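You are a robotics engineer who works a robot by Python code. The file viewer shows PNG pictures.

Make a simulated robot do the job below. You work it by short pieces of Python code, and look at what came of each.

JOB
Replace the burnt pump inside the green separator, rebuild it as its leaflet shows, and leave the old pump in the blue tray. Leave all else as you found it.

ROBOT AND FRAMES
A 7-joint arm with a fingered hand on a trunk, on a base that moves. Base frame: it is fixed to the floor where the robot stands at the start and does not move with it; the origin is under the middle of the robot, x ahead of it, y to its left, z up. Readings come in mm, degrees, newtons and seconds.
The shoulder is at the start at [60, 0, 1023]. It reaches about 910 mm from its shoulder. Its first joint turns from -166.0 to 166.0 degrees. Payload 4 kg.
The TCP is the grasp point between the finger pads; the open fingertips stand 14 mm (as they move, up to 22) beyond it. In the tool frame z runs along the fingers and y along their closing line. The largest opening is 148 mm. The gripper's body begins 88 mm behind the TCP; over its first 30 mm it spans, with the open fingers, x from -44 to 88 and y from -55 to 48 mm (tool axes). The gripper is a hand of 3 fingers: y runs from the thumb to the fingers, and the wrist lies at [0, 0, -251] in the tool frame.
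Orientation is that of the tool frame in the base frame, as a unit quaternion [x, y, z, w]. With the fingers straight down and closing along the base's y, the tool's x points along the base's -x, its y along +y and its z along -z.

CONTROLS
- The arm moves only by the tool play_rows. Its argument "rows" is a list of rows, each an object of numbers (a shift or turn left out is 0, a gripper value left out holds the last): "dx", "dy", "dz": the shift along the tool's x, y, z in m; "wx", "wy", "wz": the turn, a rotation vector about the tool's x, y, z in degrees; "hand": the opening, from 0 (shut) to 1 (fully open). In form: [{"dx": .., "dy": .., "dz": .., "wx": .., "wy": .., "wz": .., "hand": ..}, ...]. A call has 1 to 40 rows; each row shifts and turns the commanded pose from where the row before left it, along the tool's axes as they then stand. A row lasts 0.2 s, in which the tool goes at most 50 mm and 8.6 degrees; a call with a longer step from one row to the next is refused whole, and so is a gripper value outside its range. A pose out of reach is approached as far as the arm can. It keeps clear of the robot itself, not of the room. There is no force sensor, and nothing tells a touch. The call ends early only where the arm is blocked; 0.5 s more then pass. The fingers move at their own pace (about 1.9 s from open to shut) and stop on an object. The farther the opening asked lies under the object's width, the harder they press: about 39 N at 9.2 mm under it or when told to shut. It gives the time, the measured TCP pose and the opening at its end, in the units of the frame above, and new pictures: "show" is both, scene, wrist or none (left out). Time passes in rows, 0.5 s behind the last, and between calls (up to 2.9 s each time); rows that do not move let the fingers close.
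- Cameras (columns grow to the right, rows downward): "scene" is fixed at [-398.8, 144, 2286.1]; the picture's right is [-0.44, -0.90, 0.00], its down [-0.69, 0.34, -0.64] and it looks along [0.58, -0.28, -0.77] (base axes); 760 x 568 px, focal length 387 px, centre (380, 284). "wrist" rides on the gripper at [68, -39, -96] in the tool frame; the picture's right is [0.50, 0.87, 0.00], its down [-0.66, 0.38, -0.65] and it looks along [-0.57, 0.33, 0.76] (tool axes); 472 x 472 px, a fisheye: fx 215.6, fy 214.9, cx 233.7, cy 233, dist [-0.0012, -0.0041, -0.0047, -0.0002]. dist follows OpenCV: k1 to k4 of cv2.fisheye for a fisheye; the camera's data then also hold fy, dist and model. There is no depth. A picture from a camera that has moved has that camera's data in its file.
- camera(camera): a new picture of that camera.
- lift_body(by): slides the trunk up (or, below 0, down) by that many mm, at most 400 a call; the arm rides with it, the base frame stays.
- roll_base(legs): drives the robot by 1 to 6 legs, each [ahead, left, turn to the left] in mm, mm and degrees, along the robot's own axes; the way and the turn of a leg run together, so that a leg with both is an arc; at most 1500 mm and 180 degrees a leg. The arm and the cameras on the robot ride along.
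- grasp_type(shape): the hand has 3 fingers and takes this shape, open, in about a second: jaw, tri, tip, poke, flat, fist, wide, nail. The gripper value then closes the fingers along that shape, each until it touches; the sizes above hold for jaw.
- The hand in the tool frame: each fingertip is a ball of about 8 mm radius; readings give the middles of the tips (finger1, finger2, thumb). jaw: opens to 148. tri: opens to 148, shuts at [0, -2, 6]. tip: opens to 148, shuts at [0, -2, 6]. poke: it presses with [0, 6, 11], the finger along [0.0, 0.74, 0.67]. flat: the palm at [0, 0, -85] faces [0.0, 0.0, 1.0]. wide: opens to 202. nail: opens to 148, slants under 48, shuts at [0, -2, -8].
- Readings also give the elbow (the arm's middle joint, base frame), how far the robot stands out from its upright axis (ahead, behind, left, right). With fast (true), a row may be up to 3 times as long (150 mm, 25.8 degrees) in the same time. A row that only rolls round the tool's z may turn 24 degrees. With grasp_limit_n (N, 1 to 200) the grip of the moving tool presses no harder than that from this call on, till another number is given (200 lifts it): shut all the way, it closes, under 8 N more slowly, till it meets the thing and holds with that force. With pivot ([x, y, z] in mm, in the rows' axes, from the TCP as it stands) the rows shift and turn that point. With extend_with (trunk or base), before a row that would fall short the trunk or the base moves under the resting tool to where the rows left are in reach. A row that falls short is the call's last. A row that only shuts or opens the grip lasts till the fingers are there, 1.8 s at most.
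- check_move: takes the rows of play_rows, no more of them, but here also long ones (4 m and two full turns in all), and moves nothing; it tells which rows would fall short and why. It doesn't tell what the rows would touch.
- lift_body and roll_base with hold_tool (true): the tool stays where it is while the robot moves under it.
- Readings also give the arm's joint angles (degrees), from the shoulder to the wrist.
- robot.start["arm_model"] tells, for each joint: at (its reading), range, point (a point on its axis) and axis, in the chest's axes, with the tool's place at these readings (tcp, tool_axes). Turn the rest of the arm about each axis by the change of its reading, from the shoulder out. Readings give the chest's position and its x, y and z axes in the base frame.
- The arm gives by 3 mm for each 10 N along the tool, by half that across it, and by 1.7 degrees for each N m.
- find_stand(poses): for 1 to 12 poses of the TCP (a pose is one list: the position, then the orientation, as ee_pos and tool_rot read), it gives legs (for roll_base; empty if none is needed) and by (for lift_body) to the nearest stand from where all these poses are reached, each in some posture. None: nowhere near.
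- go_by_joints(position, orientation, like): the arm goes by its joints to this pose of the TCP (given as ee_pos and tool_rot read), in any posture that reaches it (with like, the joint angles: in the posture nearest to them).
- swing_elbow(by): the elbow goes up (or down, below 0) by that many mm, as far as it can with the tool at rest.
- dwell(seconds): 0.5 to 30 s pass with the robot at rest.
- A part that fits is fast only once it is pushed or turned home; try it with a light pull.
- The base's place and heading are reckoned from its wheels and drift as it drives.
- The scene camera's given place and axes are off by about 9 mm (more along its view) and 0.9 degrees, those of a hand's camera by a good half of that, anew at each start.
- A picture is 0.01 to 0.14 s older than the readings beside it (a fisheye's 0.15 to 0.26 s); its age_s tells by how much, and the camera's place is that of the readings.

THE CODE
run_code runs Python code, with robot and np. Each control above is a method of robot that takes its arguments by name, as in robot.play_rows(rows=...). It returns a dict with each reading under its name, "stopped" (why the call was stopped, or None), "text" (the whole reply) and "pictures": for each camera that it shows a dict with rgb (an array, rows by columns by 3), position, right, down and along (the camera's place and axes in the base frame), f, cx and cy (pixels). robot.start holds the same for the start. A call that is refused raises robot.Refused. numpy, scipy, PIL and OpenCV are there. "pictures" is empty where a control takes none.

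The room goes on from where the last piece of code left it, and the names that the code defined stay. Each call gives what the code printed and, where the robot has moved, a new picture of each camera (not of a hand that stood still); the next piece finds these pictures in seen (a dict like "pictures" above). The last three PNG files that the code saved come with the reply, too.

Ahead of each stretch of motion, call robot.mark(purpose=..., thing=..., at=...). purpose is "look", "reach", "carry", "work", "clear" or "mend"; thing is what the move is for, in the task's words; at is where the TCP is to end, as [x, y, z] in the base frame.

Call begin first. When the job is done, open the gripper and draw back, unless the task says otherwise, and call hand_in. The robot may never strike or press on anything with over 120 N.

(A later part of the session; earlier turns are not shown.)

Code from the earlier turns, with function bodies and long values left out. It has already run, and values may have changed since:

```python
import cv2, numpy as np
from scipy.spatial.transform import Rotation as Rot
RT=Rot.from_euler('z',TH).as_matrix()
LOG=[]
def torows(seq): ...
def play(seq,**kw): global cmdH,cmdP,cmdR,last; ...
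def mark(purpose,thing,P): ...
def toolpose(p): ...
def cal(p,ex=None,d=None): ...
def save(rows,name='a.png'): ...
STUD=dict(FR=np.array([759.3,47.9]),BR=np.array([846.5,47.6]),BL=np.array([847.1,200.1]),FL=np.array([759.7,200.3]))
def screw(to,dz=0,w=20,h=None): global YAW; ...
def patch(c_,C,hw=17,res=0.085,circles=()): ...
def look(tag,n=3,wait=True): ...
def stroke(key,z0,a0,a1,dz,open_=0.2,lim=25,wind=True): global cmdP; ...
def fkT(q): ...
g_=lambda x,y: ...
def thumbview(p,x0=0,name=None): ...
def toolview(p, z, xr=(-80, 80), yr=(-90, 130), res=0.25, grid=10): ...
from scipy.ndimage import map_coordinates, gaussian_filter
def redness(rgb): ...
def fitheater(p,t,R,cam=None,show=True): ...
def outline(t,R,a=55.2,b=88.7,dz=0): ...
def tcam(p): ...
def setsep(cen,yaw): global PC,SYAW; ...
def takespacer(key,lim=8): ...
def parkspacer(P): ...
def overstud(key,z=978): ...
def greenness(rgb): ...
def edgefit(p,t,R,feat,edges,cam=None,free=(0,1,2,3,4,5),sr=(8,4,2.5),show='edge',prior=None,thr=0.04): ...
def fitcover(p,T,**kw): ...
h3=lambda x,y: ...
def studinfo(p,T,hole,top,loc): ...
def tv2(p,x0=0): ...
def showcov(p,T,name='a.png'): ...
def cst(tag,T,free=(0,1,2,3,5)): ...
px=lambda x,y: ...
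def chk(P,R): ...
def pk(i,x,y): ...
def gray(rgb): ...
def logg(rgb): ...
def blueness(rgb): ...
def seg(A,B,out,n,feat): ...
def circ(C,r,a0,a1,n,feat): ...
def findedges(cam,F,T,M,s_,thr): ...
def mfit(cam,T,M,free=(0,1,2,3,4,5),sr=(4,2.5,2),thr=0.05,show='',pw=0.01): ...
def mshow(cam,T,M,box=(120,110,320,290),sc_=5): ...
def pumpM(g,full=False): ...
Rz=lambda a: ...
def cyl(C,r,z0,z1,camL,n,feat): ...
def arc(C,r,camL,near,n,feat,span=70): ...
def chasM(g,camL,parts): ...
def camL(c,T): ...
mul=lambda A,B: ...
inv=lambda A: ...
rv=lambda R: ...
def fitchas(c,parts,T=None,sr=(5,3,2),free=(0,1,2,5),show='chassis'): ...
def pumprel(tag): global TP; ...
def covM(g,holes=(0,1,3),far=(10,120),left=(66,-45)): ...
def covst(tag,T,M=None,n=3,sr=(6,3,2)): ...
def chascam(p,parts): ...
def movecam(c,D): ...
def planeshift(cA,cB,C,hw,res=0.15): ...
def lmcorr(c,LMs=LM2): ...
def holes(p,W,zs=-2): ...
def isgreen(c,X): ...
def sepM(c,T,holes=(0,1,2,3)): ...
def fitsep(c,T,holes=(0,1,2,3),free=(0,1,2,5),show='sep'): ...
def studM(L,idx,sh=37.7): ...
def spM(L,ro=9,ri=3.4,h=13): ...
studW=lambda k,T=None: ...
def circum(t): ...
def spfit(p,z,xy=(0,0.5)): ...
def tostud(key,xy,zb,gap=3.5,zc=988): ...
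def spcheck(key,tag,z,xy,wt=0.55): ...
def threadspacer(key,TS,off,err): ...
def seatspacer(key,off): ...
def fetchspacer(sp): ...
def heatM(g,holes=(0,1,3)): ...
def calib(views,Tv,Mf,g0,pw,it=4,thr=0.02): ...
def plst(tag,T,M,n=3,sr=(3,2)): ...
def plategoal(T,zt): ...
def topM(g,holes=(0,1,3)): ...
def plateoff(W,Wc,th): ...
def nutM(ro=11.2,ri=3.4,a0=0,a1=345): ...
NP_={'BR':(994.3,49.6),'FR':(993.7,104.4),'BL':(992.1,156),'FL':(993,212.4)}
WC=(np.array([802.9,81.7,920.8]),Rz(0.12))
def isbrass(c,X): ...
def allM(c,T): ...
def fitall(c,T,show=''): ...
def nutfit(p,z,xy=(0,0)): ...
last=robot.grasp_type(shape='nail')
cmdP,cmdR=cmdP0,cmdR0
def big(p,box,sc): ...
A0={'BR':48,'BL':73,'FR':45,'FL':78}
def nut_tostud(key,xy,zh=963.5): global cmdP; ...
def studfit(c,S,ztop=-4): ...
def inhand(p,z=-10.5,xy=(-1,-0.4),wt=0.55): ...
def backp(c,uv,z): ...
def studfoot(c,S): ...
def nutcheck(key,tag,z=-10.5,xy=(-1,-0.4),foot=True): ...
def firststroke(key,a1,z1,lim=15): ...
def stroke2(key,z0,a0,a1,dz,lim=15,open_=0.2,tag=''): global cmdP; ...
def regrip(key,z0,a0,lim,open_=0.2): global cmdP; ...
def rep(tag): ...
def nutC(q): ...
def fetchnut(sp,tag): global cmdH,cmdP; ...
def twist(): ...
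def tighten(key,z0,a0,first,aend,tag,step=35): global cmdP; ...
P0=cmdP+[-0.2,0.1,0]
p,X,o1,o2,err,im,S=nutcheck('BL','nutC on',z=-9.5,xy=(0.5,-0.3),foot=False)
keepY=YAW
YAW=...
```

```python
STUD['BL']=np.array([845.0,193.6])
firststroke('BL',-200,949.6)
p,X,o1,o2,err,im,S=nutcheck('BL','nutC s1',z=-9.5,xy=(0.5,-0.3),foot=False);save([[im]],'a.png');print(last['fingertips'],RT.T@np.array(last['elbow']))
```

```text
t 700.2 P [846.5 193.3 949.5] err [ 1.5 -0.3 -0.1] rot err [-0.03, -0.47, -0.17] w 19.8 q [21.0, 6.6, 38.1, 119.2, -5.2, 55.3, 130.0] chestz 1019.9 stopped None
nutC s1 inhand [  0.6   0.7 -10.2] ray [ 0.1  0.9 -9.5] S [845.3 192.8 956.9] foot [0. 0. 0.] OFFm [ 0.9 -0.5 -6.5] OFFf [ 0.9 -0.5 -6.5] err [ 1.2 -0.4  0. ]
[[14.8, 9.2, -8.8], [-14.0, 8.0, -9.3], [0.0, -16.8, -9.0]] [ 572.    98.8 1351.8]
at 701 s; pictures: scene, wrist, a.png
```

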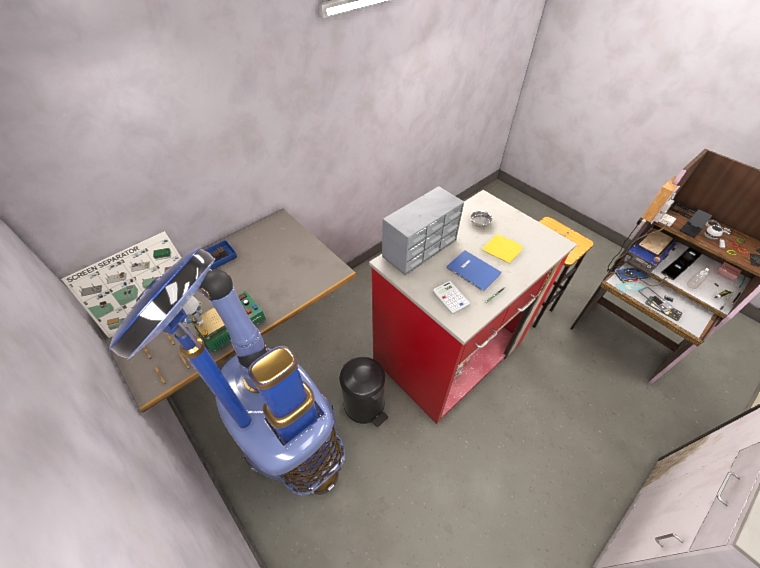

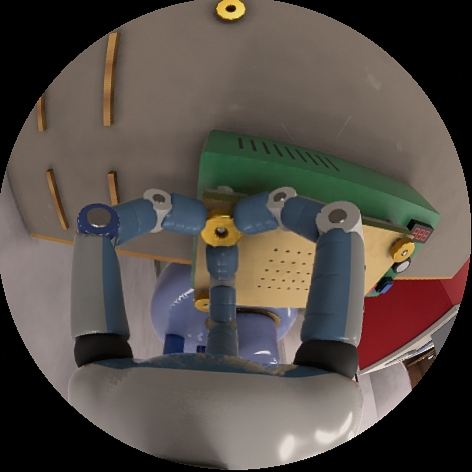

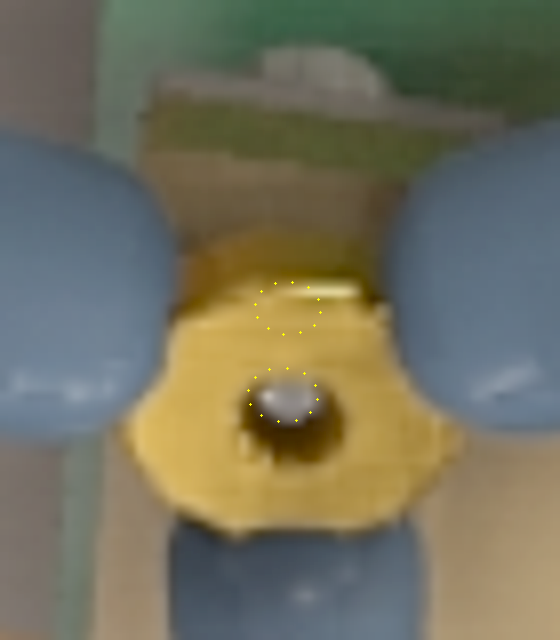

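```python
STUD['BL']=np.array([844.7,193.2]);ps=[]
for i,(z0,dz) in enumerate(((950.6,-0.8),(950.2,-0.6),(950.0,-0.3))):
    stroke('BL',z0,86,-230,dz,lim=15);ps.append(look('nutC s%d'%(i+2),3,wait=False))
    if last['joint angles'][6]>164: break
save([[big(q,(185,190,255,260),8) for q in ps]],'a.png')
```

```text
t 709.0 P [845.7 193.1 947.9] err [ 1.  -0.1 -1.9] rot err [0.06, 0.1, -0.25] w 18.9 q [17.6, 6.7, 34.3, 119.2, -4.5, 55.4, 159.3] chestz 1022.5 stopped None
t 717.9 P [845.6 192.8 947.6] err [ 0.9 -0.4 -2. ] rot err [0.19, -0.12, -0.25] w 18.7 q [18.2, 6.5, 34.9, 119.4, -4.5, 55.2, 159.2] chestz 1022.0 stopped None
t 726.8 P [842.  191.9 949.2] err [-2.7 -1.3 -0.5] rot err [0.35, -0.09, -0.36] w 20.0 q [18.7, 6.3, 35.3, 119.7, -4.2, 55.0, 159.1] chestz 1022.5 stopped None
at 727 s; pictures: scene, wrist, a.png
```

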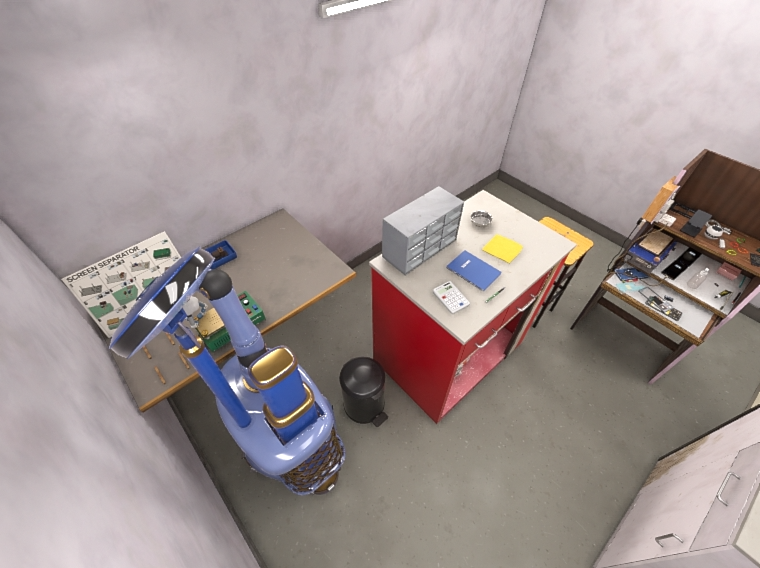

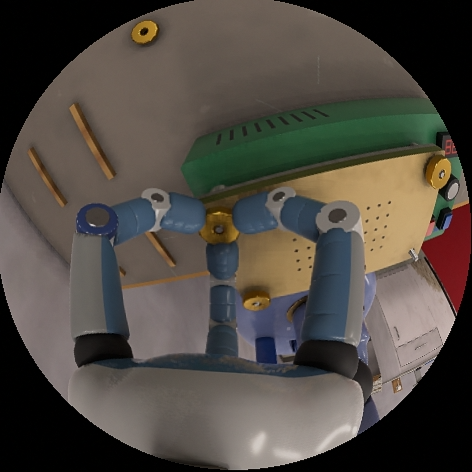

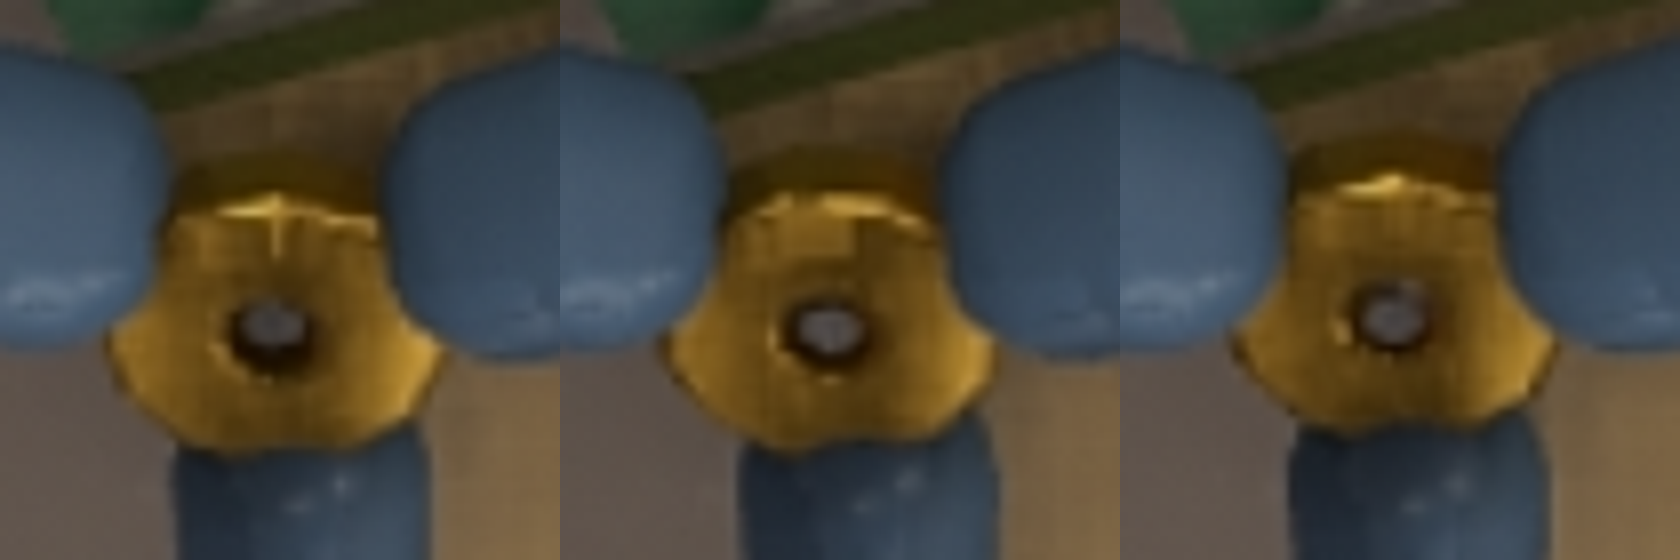

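```python
ps=tighten('BL',950.2,88,250,-232,'nutC s5')
```

```text
t 734.9 P [847. 193. 948.] err [ 2.3 -0.2 -2.2] rot err [0.11, 0.23, -0.6] w 18.8 q [20.0, 7.1, 36.8, 119.0, -4.9, 55.4, 91.8] chestz 1022.5 stopped None
  yaw -162 twist -1.6 [[12.9, 8.6, -10.2], [-12.7, 9.3, -8.7], [-0.6, -18.1, -8.6]]
t 735.8 P [845.3 193.5 948.2] err [ 0.6  0.3 -2. ] rot err [0.22, -0.06, -0.3] w 18.8 q [20.8, 6.8, 37.6, 119.3, -4.9, 55.1, 126.6] chestz 1021.1 stopped None
  yaw -197 twist -3.4 [[14.4, 7.7, -9.7], [-12.7, 9.3, -8.7], [-0.6, -18.1, -8.6]]
t 736.7 P [844.8 193.3 947.7] err [ 0.1  0.1 -2.5] rot err [0.25, -0.03, 0.05] w 18.4 q [17.0, 6.5, 33.5, 119.3, -4.1, 55.2, 160.5] chestz 1021.1 stopped None
  yaw -232 twist -9.8 [[14.6, 6.4, -9.6], [-11.4, 10.9, -10.3], [-0.6, -18.1, -8.6]]
   nutC s5 end sep [802.   83.  919.9] 0.15 n 121 hand [844.8 193.2 947.9] ray [ 0.9  0.5 -9. ] [[14.8, 7.5, -9.3], [-10.7, 10.2, -9.3], [-0.6, -18.1, -8.6]]
at 737 s; pictures: scene, wrist, a.png
```

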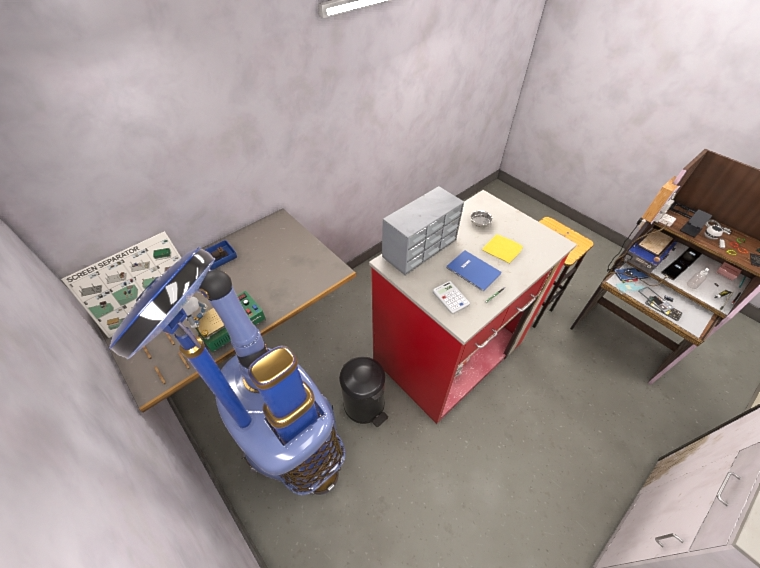

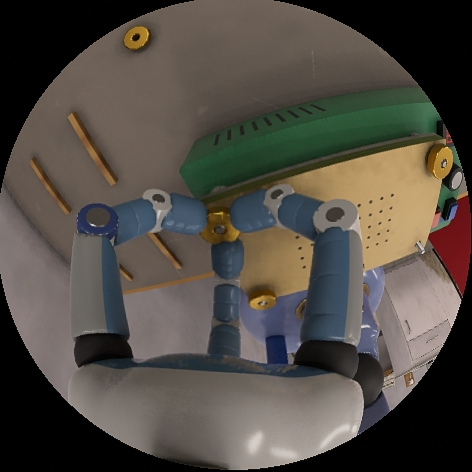

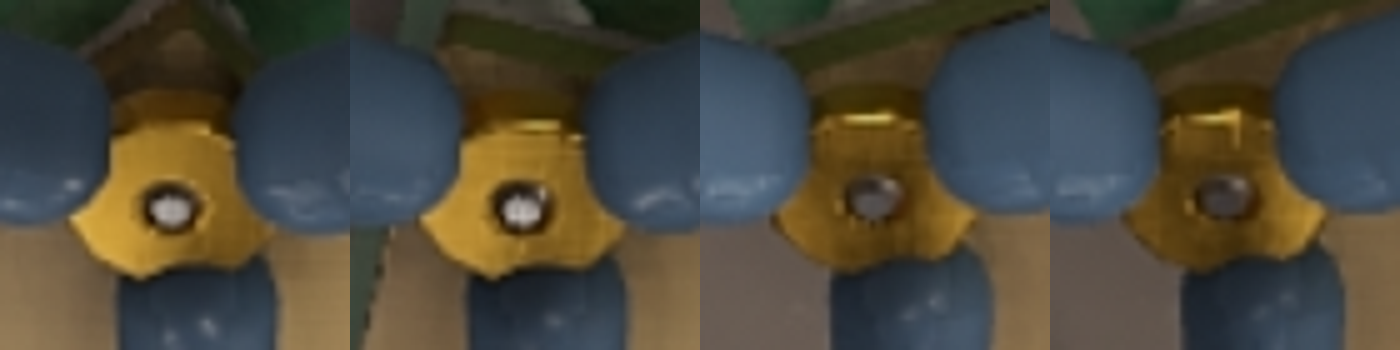

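```python
ps=tighten('BL',950.4,-150,45,-230,'nutC s6',step=20)
```

```text
t 741.7 P [846.  194.7 949.3] err [ 1.3  1.5 -1.1] rot err [0.05, -0.25, 0.33] w 19.2 q [20.9, 6.8, 38.1, 119.1, -5.1, 55.4, 124.5] chestz 1021.7 stopped None
  yaw -195 twist -16.3 [[18.9, 3.3, -8.3], [-11.8, 12.3, -9.0], [0.4, -15.7, -10.0]]
   nutC s6 end sep [802.7  82.6 919.7] 0.01 n 115 hand [846.4 194.2 949.9] ray [ 1.2  1.4 -9. ] [[19.1, 3.9, -10.3], [-13.0, 12.7, -8.6], [0.4, -15.7, -10.0]]
at 742 s; pictures: scene, wrist, a.png
```

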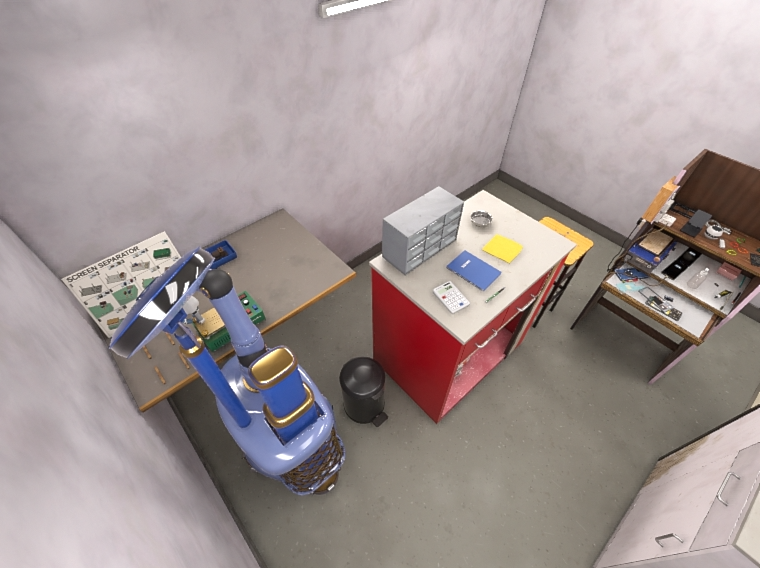

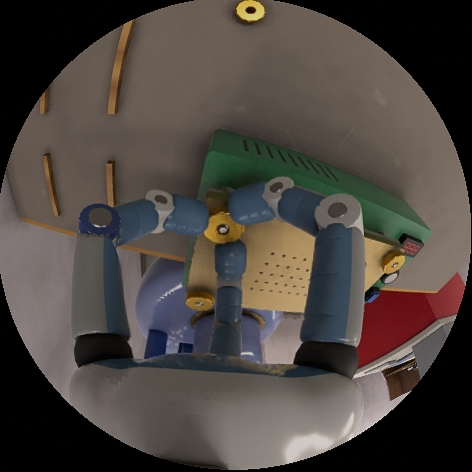

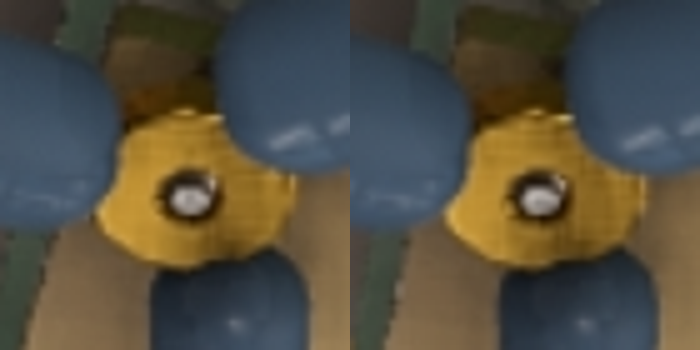

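```python
pa=ps[-1];play(screw(-207,0,18,0));pb,yw=rep('nutC nip');print(twist())
S=studW('BL',fitall(cal(pa),WC));S2=studW('BL',fitall(cal(pb),WC))
save([[big(q,(185,190,255,260),8) for q in (pa,pb)],[patch(cal(q),s_-[0,0,0.5],hw=17,res=34/560) for q,s_ in ((pa,S),(pb,S2))]],'a.png')
```

```text
t 743.1 P [846.4 193.6 949.8] err [ 1.7  0.4 -0.6] rot err [-0.13, -0.32, 0.75] w 19.2 q [19.6, 6.7, 36.7, 119.1, -5.1, 55.4, 135.9] chestz 1021.7 stopped None
   nutC nip sep [801.8  83.  919.8] 0.04 n 133 hand [846.5 193.8 950. ] ray [ 1.   0.5 -9. ] [[18.2, 3.6, -9.0], [-13.6, 12.1, -8.5], [-0.6, -16.1, -8.6]]
-14.965054618214118
at 744 s; pictures: scene, wrist, a.png
```

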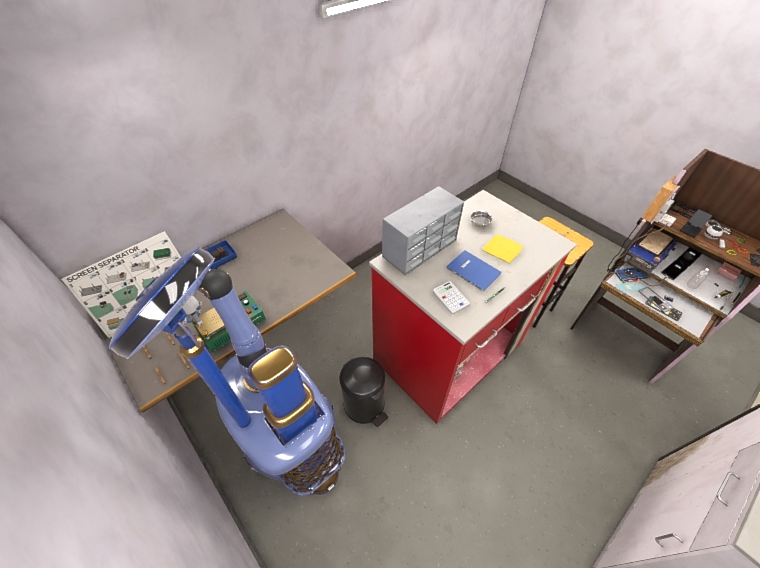

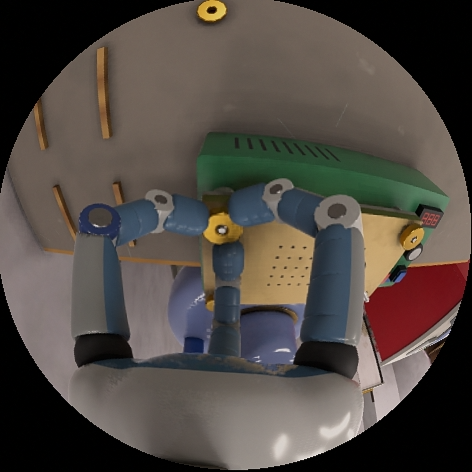

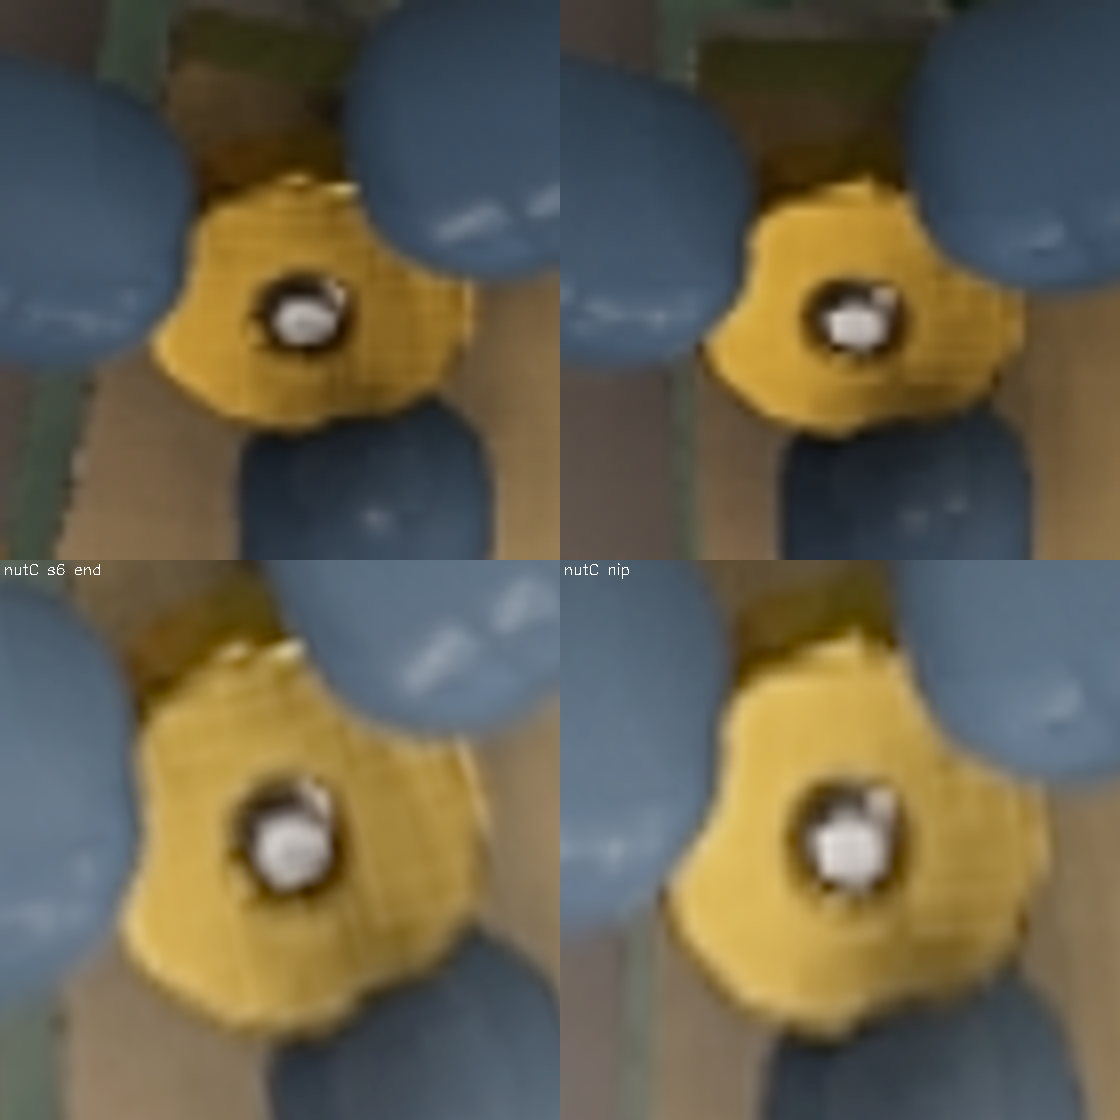

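```python
pa=pb;play(screw(-228,0,14,0));pb,yw=rep('nutC nip2');print(twist())
S=studW('BL',fitall(cal(pa),WC));S2=studW('BL',fitall(cal(pb),WC))
save([[big(q,(185,190,255,260),8) for q in (pa,pb)],[patch(cal(q),s_-[0,0,0.5],hw=17,res=34/560) for q,s_ in ((pa,S),(pb,S2))]],'a.png')
for l in LOG[151:]:
    if l['tag'].startswith('nut') and (' s' in l['tag'] or 'nip' in l['tag']):
        P,R=toolpose(l);t=l['tips'];print(l['tag'],round(Rot.from_matrix(R@l['cR'].T).as_rotvec(degrees=True)[2],2),round(np.degrees(np.arctan2(t[0,1]-t[1,1],t[0,0]-t[1,0])),1),l['q'][6])
```

```text
t 744.6 P [846.6 193.2 949.9] err [ 1.9  0.  -0.5] rot err [-0.18, -0.29, 0.98] w 19.1 q [17.3, 6.5, 34.3, 119.0, -4.7, 55.4, 156.3] chestz 1021.7 stopped None
   nutC nip2 sep [802.1  83.2 919.7] 0.08 n 114 hand [846.9 193.8 950. ] ray [ 1.2  0.5 -9. ] [[17.4, 3.4, -8.5], [-12.9, 11.9, -8.9], [-0.6, -16.1, -8.6]]
-15.670298244202641
nutA s1 -0.39 -1.2 146.1
nutA s2 -0.54 -0.4 149.0
nutA s3 -0.21 0.6 148.3
nutA s4 start -0.06 2.5 -154.1
nutA s4 end -0.02 1.4 149.1
nutA s5 0 -0.09 1.3 -153.9
nutA s5 -8 -0.17 1.3 -93.7
nutA s5 chk -0.17 1.3 -93.8
nutA s5 -83 -0.05 2.3 -19.3
nutA s5 -158 0.14 2.3 54.9
nutA s5 -203 0.06 2.3 99.5
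nutA s5 -254 0.19 -4.1 150.1
nutA nip 0.55 -4.1 161.7
nutA s6 0 -0.1 0.0 58.5
nutA s6 45 0.13 -13.5 103.0
nutB s1 -0.25 1.9 139.6
nutB s2 -0.04 0.4 139.4
nutB s3 -0.26 0.9 149.6
nutB s4 0.05 -2.8 150.7
nutB s5 -116 -0.08 0.0 36.7
nutB s5 -151 -0.09 0.0 69.3
nutB s5 -186 0.04 -0.4 101.8
nutB s5 -221 0.01 -5.4 133.0
nutB s5 -241 0.37 -5.4 149.4
nutB s5 -250 0.58 -5.9 155.3
nutB s5 end 0.59 -5.0 155.3
nutB s6 -215 0.37 -26.6 126.9
nutB s6 end 0.77 -26.6 126.7
nutC s1 -0.18 2.4 129.9
nutC s2 -0.28 1.6 159.3
nutC s3 -0.25 1.9 159.2
nutC s4 -0.37 2.2 159.1
nutC s5 -162 -0.57 -1.6 91.8
nutC s5 -197 -0.29 -3.4 126.6
nutC s5 -232 0.06 -9.8 160.5
nutC s5 end 0.18 -6.0 160.5
nutC s6 -195 0.39 -16.3 124.5
nutC s6 end 0.4 -15.3 124.4
nutC nip 0.8 -15.0 135.8
nutC nip2 1.01 -15.7 156.3
at 745 s; pictures: scene, wrist, a.png
```

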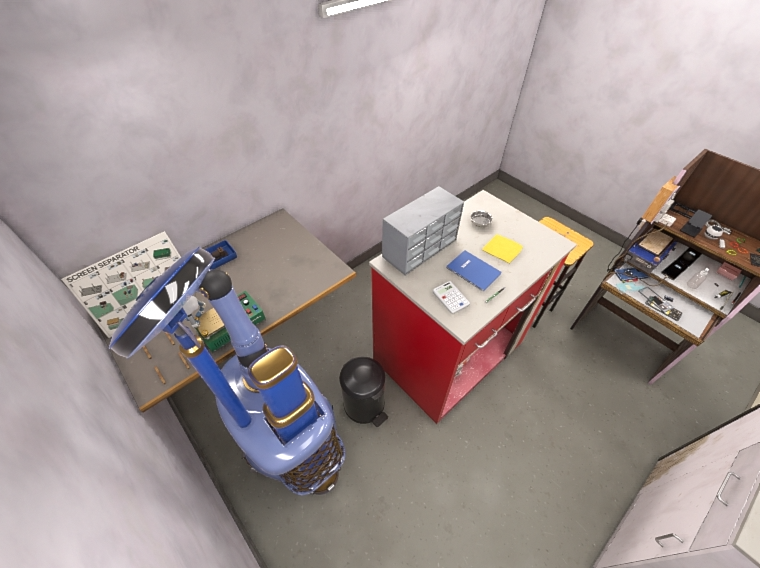

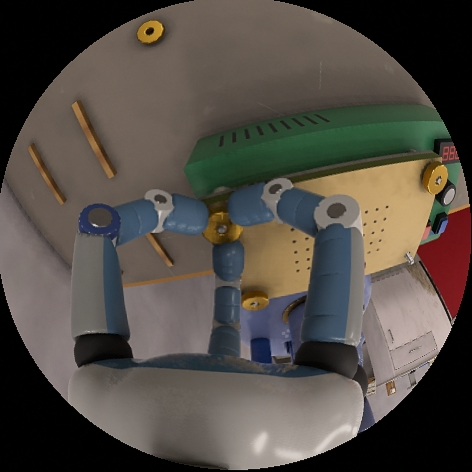

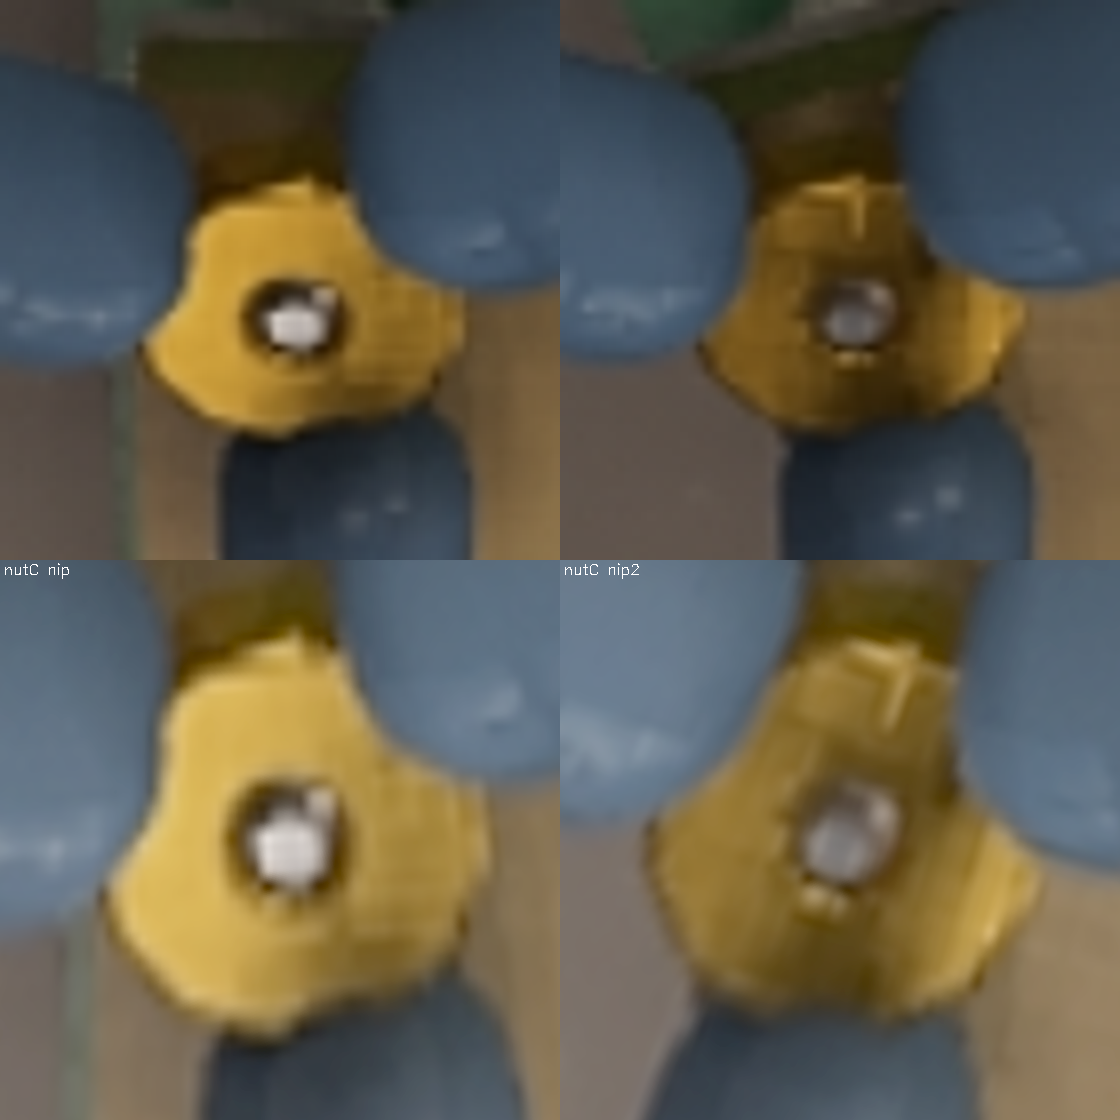

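```python
for i in range(7,22):
    l=LOG[i];P,R=toolpose(l);t=l['tips'];print(i,l['tag'],'yaw',round(np.degrees(np.arctan2(-l['cR'][1,0],-l['cR'][0,0]))),round(Rot.from_matrix(R@l['cR'].T).as_rotvec(degrees=True)[2],2),round(np.degrees(np.arctan2(t[0,1]-t[1,1],t[0,0]-t[1,0])),1),np.round(P,1))
def L_(tag): return [l for l in LOG if l['tag']==tag][-1]
def holezoom(q,uv=None,sc=20,hw=9):
    if uv is None:
        im=q['rgb'].astype(float);f=gaussian_filter(im[...,0]-im[...,2],2.0);sub=f[215:238,214:229];j=np.unravel_index(sub.argmin(),sub.shape);uv=np.array([214+j[1],215+j[0]],float)
    g=(np.arange(2*hw*sc)+.5)/sc-hw;X_,Y_=np.meshgrid(uv[0]+g,uv[1]+g)
    o=np.stack([map_coordinates(q['rgb'][...,k].astype(float),[Y_,X_],order=3) for k in range(3)],-1);o=np.clip(o/np.percentile(o,99.5),0,1)**0.7*255
    o=np.ascontiguousarray(o.astype(np.uint8));cv2.putText(o,q['tag'],(3,14),0,0.5,(255,255,255),1);return o
save([[holezoom(q) for q in (LOG[11],LOG[12],L_('nutA s5 -254'),L_('nutA nip'))],[holezoom(q) for q in (L_('nutA s3'),L_('nutA s4 end'),L_('nutC s5 end'),L_('nutC nip2'))],[holezoom(q) for q in (LOG[13],L_('nutA s5 -158'),L_('nutA s6 0'),L_('nutC nip'))]],'a.png')
```

```text
7 nut1 above yaw -45 0.12 0.4 [850.8  47.4 978.8]
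8 nut1 above yaw -45 0.12 0.4 [850.9  47.4 978.9]
9 nut1 grip yaw -45 0.15 3.2 [848.3  46.7 948.6]
10 nut1 pull yaw -45 0.26 2.6 [848.5  47.9 954.5]
11 nut1 wound yaw 110 0.01 -1.1 [848.8  47.2 956.7]
12 nut1 wound2 yaw 110 0.28 -1.1 [848.4  47.2 957.2]
13 nut1 turned 90 yaw -160 0.15 -0.6 [846.9  47.2 949.5]
14 nut1 turned 205 yaw -45 0.58 -1.4 [846.4  48.  950.5]
15 nut1 turned 310 yaw 60 0.34 0.2 [846.6  47.6 951. ]
16 nut1 634 yaw 62 0.36 0.7 [847.4  46.5 952.7]
17 nut1 634b yaw 62 0.36 0.7 [847.4  46.5 952.7]
18 nut1 958 yaw 62 0.4 2.1 [846.4  47.2 952.2]
19 nut1 1282 yaw 62 0.43 -0.6 [847.2  45.8 952.1]
20 z yaw 62 0.26 -0.8 [846.4  47.2 956.9]
21 nut1 over table yaw 30 0.24 -0.8 [993.3  50.9 867.2]
at 745 s; pictures: a.png
```

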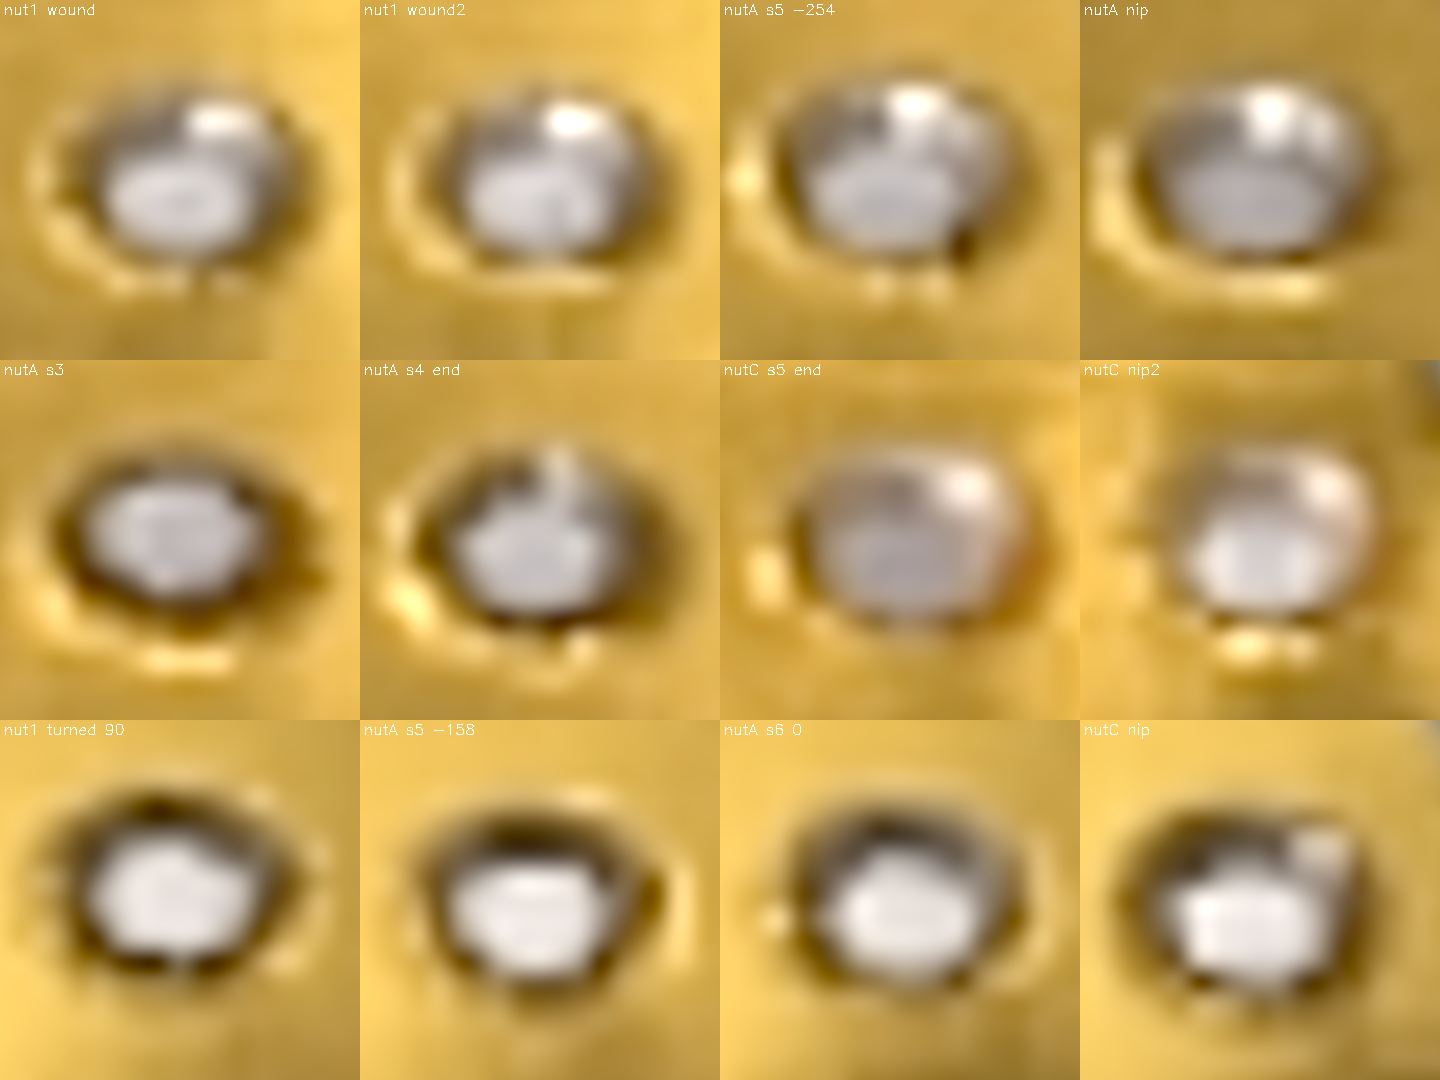

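```python
mark('work','thumb nut',cmdP+[0,0,4]);pa=pb
play([(cmdP+[0,0,2],cmdR,0),(cmdP+[0,0,4],cmdR,0)]);pb,yw=rep('nutC pull');print(twist())
save([[big(q,(185,180,255,260),7) for q in (pa,pb)],[holezoom(q) for q in (pa,pb)]],'a.png')
```

```text
t 745.7 P [847.9 191.8 950.4] err [ 3.2 -1.4 -4. ] rot err [-0.02, -0.26, 0.98] w 18.3 q [17.4, 6.4, 34.2, 118.9, -4.6, 55.7, 156.1] chestz 1021.5 stopped None
   nutC pull sep [802.3  82.2 920.1] 0.02 n 112 hand [847.3 192.3 950.9] ray [ 1.1  0.9 -9. ] [[17.1, 3.0, -8.0], [-13.6, 11.9, -8.1], [-0.6, -16.1, -8.6]]
-16.166994287016177
Traceback (most recent call last):
  File "code217", line 3, in <module>
    save([[big(q,(185,180,255,260),7) for q in (pa,pb)],[holezoom(q) for q in (pa,pb)]],'a.png')
    ~~~~^^^^^^^^^^^^^^^^^^^^^^^^^^^^^^^^^^^^^^^^^^^^^^^^^^^^^^^^^^^^^^^^^^^^^^^^^^^^^^^^^^^^^^^^
  File "code25", line 7, in save
    Image.fromarray(np.vstack([np.hstack(r) for r in rows])).save(name)
                    ~~~~~~~~~^^^^^^^^^^^^^^^^^^^^^^^^^^^^^^
ValueError: all the input array dimensions except for the concatenation axis must match exactly, but along dimension 1, the array at index 0 has size 980 and the array at index 1 has size 720
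at 746 s; pictures: scene, wrist
```

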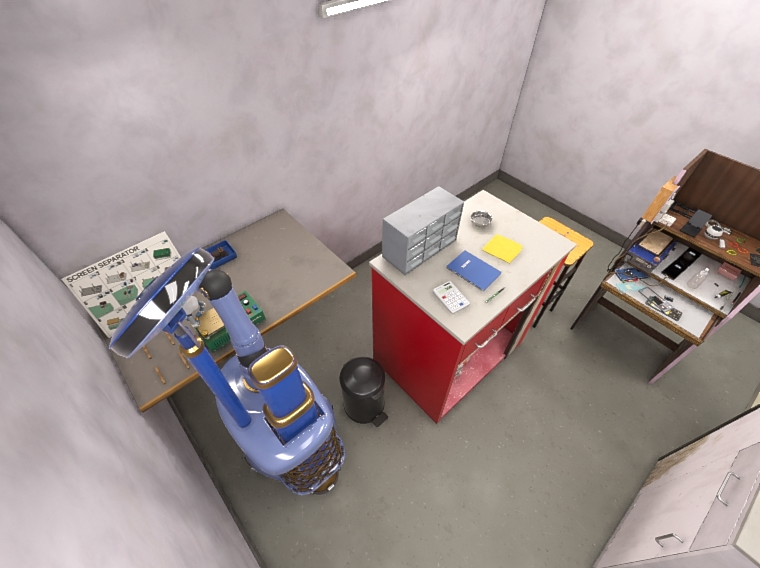

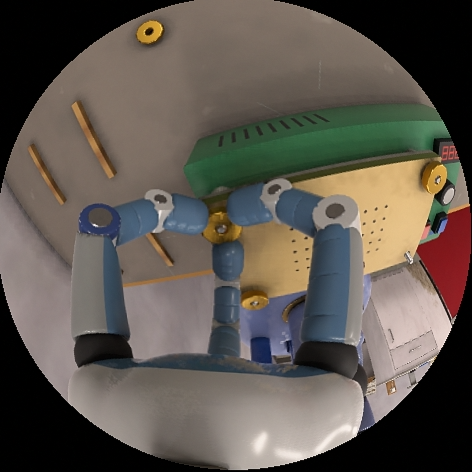

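```python
p,X=fetchnut(NP_['FL'],'nutD grip')
save([[big(p,(185,190,255,260),8)]],'a.png');print(RT.T@np.array(last['elbow']))
```

```text
t 747.7 P [844.7 192.6 953.6] err [ 0.  -0.6 -0.8] rot err [-0.12, -0.19, -0.11] w 39.4 q [17.4, 6.1, 34.2, 118.7, -4.3, 56.2, 157.1] chestz 1021.7 stopped None
t 752.2 P [995.  211.2 849.5] err [ 1.6 -0.8 -1.5] rot err [-0.24, 0.09, -0.27] w 40.0 q [27.2, 54.5, 63.6, 92.0, -52.3, 67.8, -71.4] chestz 1022.1 stopped None
t 753.7 P [994.8 211.3 849.3] err [ 1.4 -0.7 -1.7] rot err [-0.24, 0.09, -0.27] w 20.7 q [27.2, 54.5, 63.6, 92.0, -52.3, 67.7, -71.4] chestz 1022.0 stopped None
tips [[15.2, 8.5, -8.3], [-15.4, 7.9, -8.6], [-0.7, -18.6, -9.2]] r [17.4 17.3 18.6] mid [-0.3 -0.7 -8.7]
inhand [  0.5   0.4 -10.5] [ 0.1 -0.5] [994.4 211.6 849.4]
[ 769.3    3.3 1202.4]
at 754 s; pictures: scene, wrist, a.png
```

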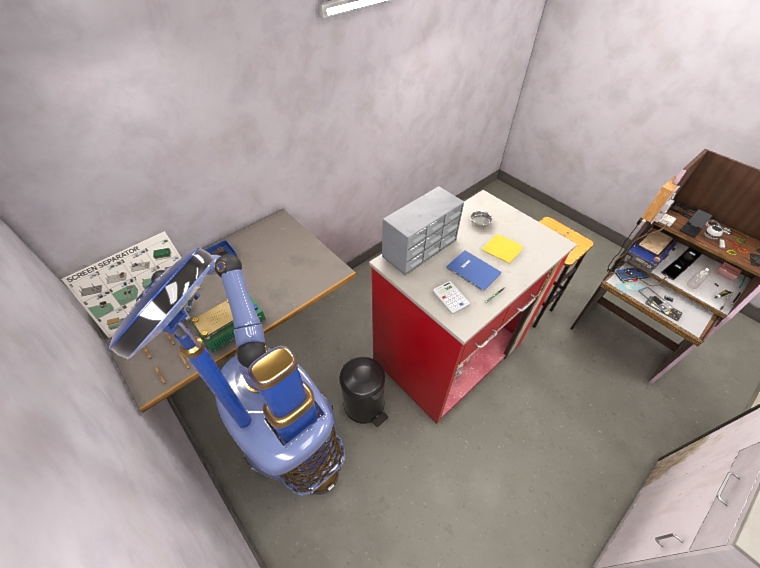

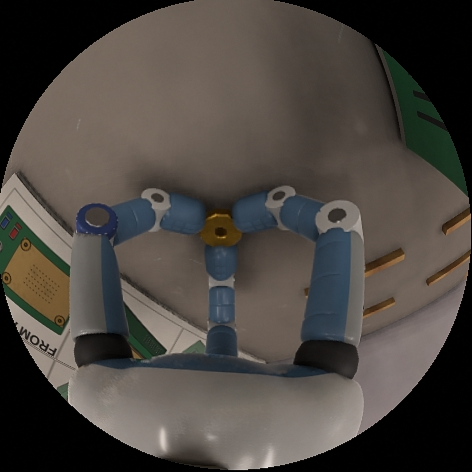

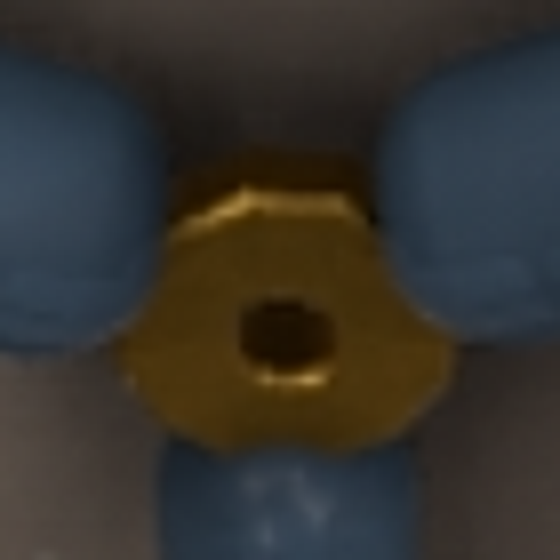

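```python
A0['FR']=62
nut_tostud('FR',(0.3,0.1),zh=966.0)
p,X,o1,o2,err,im,S=nutcheck('FR','nutD hover',z=-10,xy=(0.3,0.1));print(last['fingertips'],circum(last['fingertips']),RT.T@np.array(last['elbow']));save([[im]],'a.png')
```

```text
t 757.4 P [760.2  39.8 965.9] err [ 1.3  0.2 -0.1] rot err [-0.21, -0.09, 0.12] w 20.3 q [98.4, 50.3, 117.2, 133.2, -44.3, 79.7, -111.7] chestz 1022.2 stopped None
nutD hover inhand [  0.3   0.6 -10.4] ray [  0.1   0.8 -10. ] S [758.   38.8 958.4] foot [-0.1 -0.1  0. ] OFFm [1.1 1.4 7.9] OFFf [1.2 1.5 7.9] err [ 1.   0.4 -0.5]
[[15.2, 8.5, -8.3], [-15.4, 7.9, -8.6], [0.2, -18.1, -9.5]] [ 0.1 -0.5] [ 497.3 -147.2 1247.3]
at 758 s; pictures: scene, wrist, a.png
```

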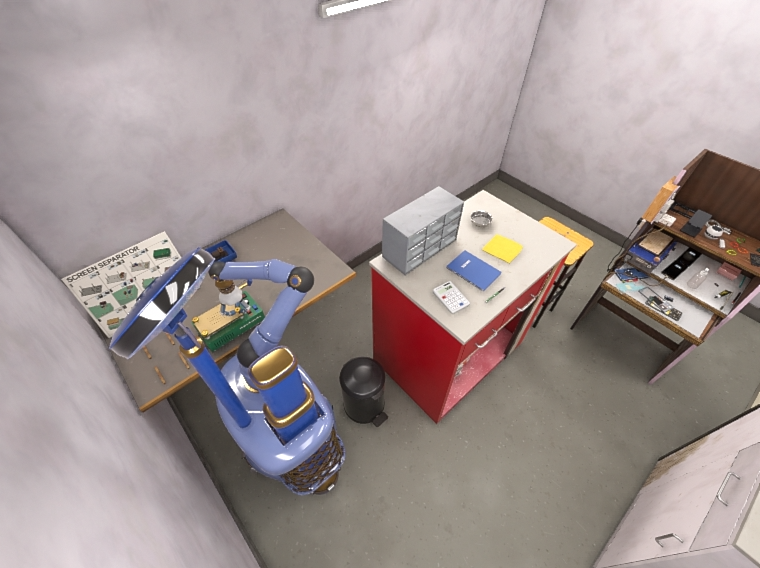

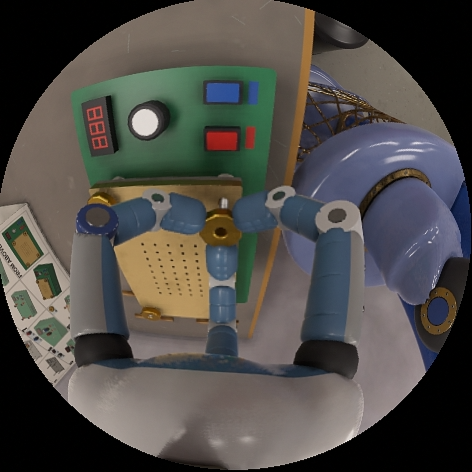

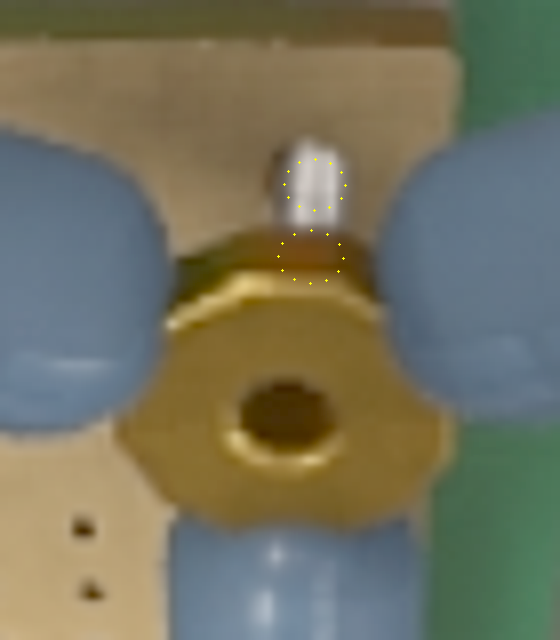

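```python
play([(cmdP+[-0.7,-0.9,-3],cmdR,0),(cmdP+[-0.9,-1.1,-5.2],cmdR,0)])
p,X,o1,o2,err,im,S=nutcheck('FR','nutD hover2',z=-10,xy=(0.3,0.1));save([[im]],'a.png')
```

```text
t 758.7 P [758.8  39.5 962.1] err [0.8 1.1 1.3] rot err [-0.21, -0.09, 0.12] w 20.3 q [98.6, 50.6, 116.6, 133.9, -45.0, 79.1, -111.6] chestz 1022.2 stopped None
nutD hover2 inhand [  0.3   0.6 -10.3] ray [  0.1   0.8 -10. ] S [758.3  39.6 959.2] foot [-0.2 -0.3  0. ] OFFm [0.3 0.3 2.8] OFFf [0.5 0.6 2.8] err [1.1 1.3 0.6]
at 759 s; pictures: scene, wrist, a.png
```

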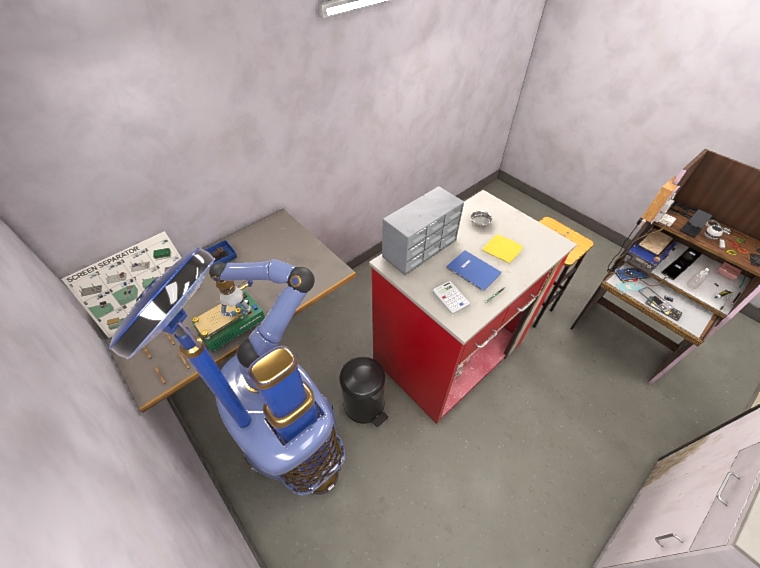

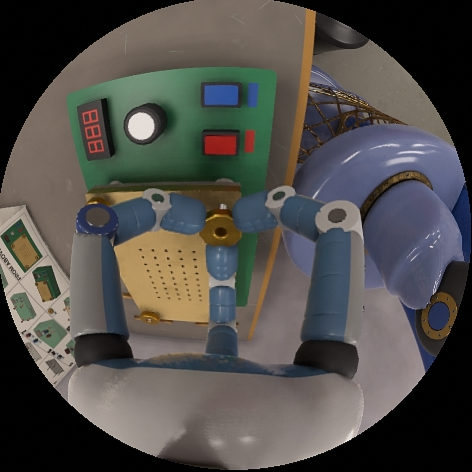

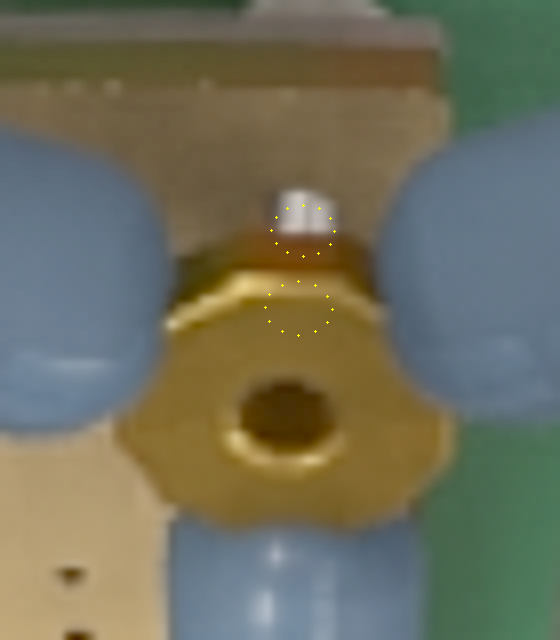

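```python
P0=cmdP+[-0.2,-0.1,0];mark('carry','thumb nut',P0+[0,0,-9.2])
play([(P0+[0,0,z],cmdR,0) for z in (-1.6,-4.0,-6.7,-9.2)])
p,X,o1,o2,err,im,S=nutcheck('FR','nutD on',z=-10,xy=(0.3,0.1),foot=False);save([[im]],'a.png');print(last['fingertips'],cmdP)
keepY=YAW
for a in (-215,-235,-250):
    r=robot.check_move(rows=torows(screw(a,0,23,0)));YAW=keepY;print(a,r['text'][:200])
```

```text
t 760.2 P [758.4  39.6 951.3] err [ 0.6  1.2 -0.3] rot err [-0.32, -0.14, 0.12] w 18.6 q [98.2, 50.8, 115.2, 135.1, -46.1, 77.7, -111.1] chestz 1022.2 stopped None
nutD on inhand [ -0.3   0.6 -10.4] ray [ -0.6   0.8 -10. ] S [758.1  39.6 958.3] foot [0. 0. 0.] OFFm [ 0.1  0.4 -6.6] OFFf [ 0.1  0.4 -6.6] err [ 0.7  1.3 -0.7]
[[13.2, 8.1, -8.8], [-14.0, 7.6, -9.9], [-0.3, -15.7, -9.5]] [757.8  38.3 951.6]
-215 every row is in reach
fingertips at the last pose, as now bent (base frame): [[729.0, 231.0, 960.0], [704.0, 241.0, 960.0], [725.0, 258.0, 961.0]]
-235 every row is in reach
fingertips at the last pose, as now bent (base frame): [[724.0, 228.0, 960.0], [704.0, 246.0, 960.0], [730.0, 255.0, 961.0]]
-250 every row is in reach
fingertips at the last pose, as now bent (base frame): [[721.0, 227.0, 960.0], [706.0, 250.0, 960.0], [732.0, 252.0, 961.0]]
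at 761 s; pictures: scene, wrist, a.png
```

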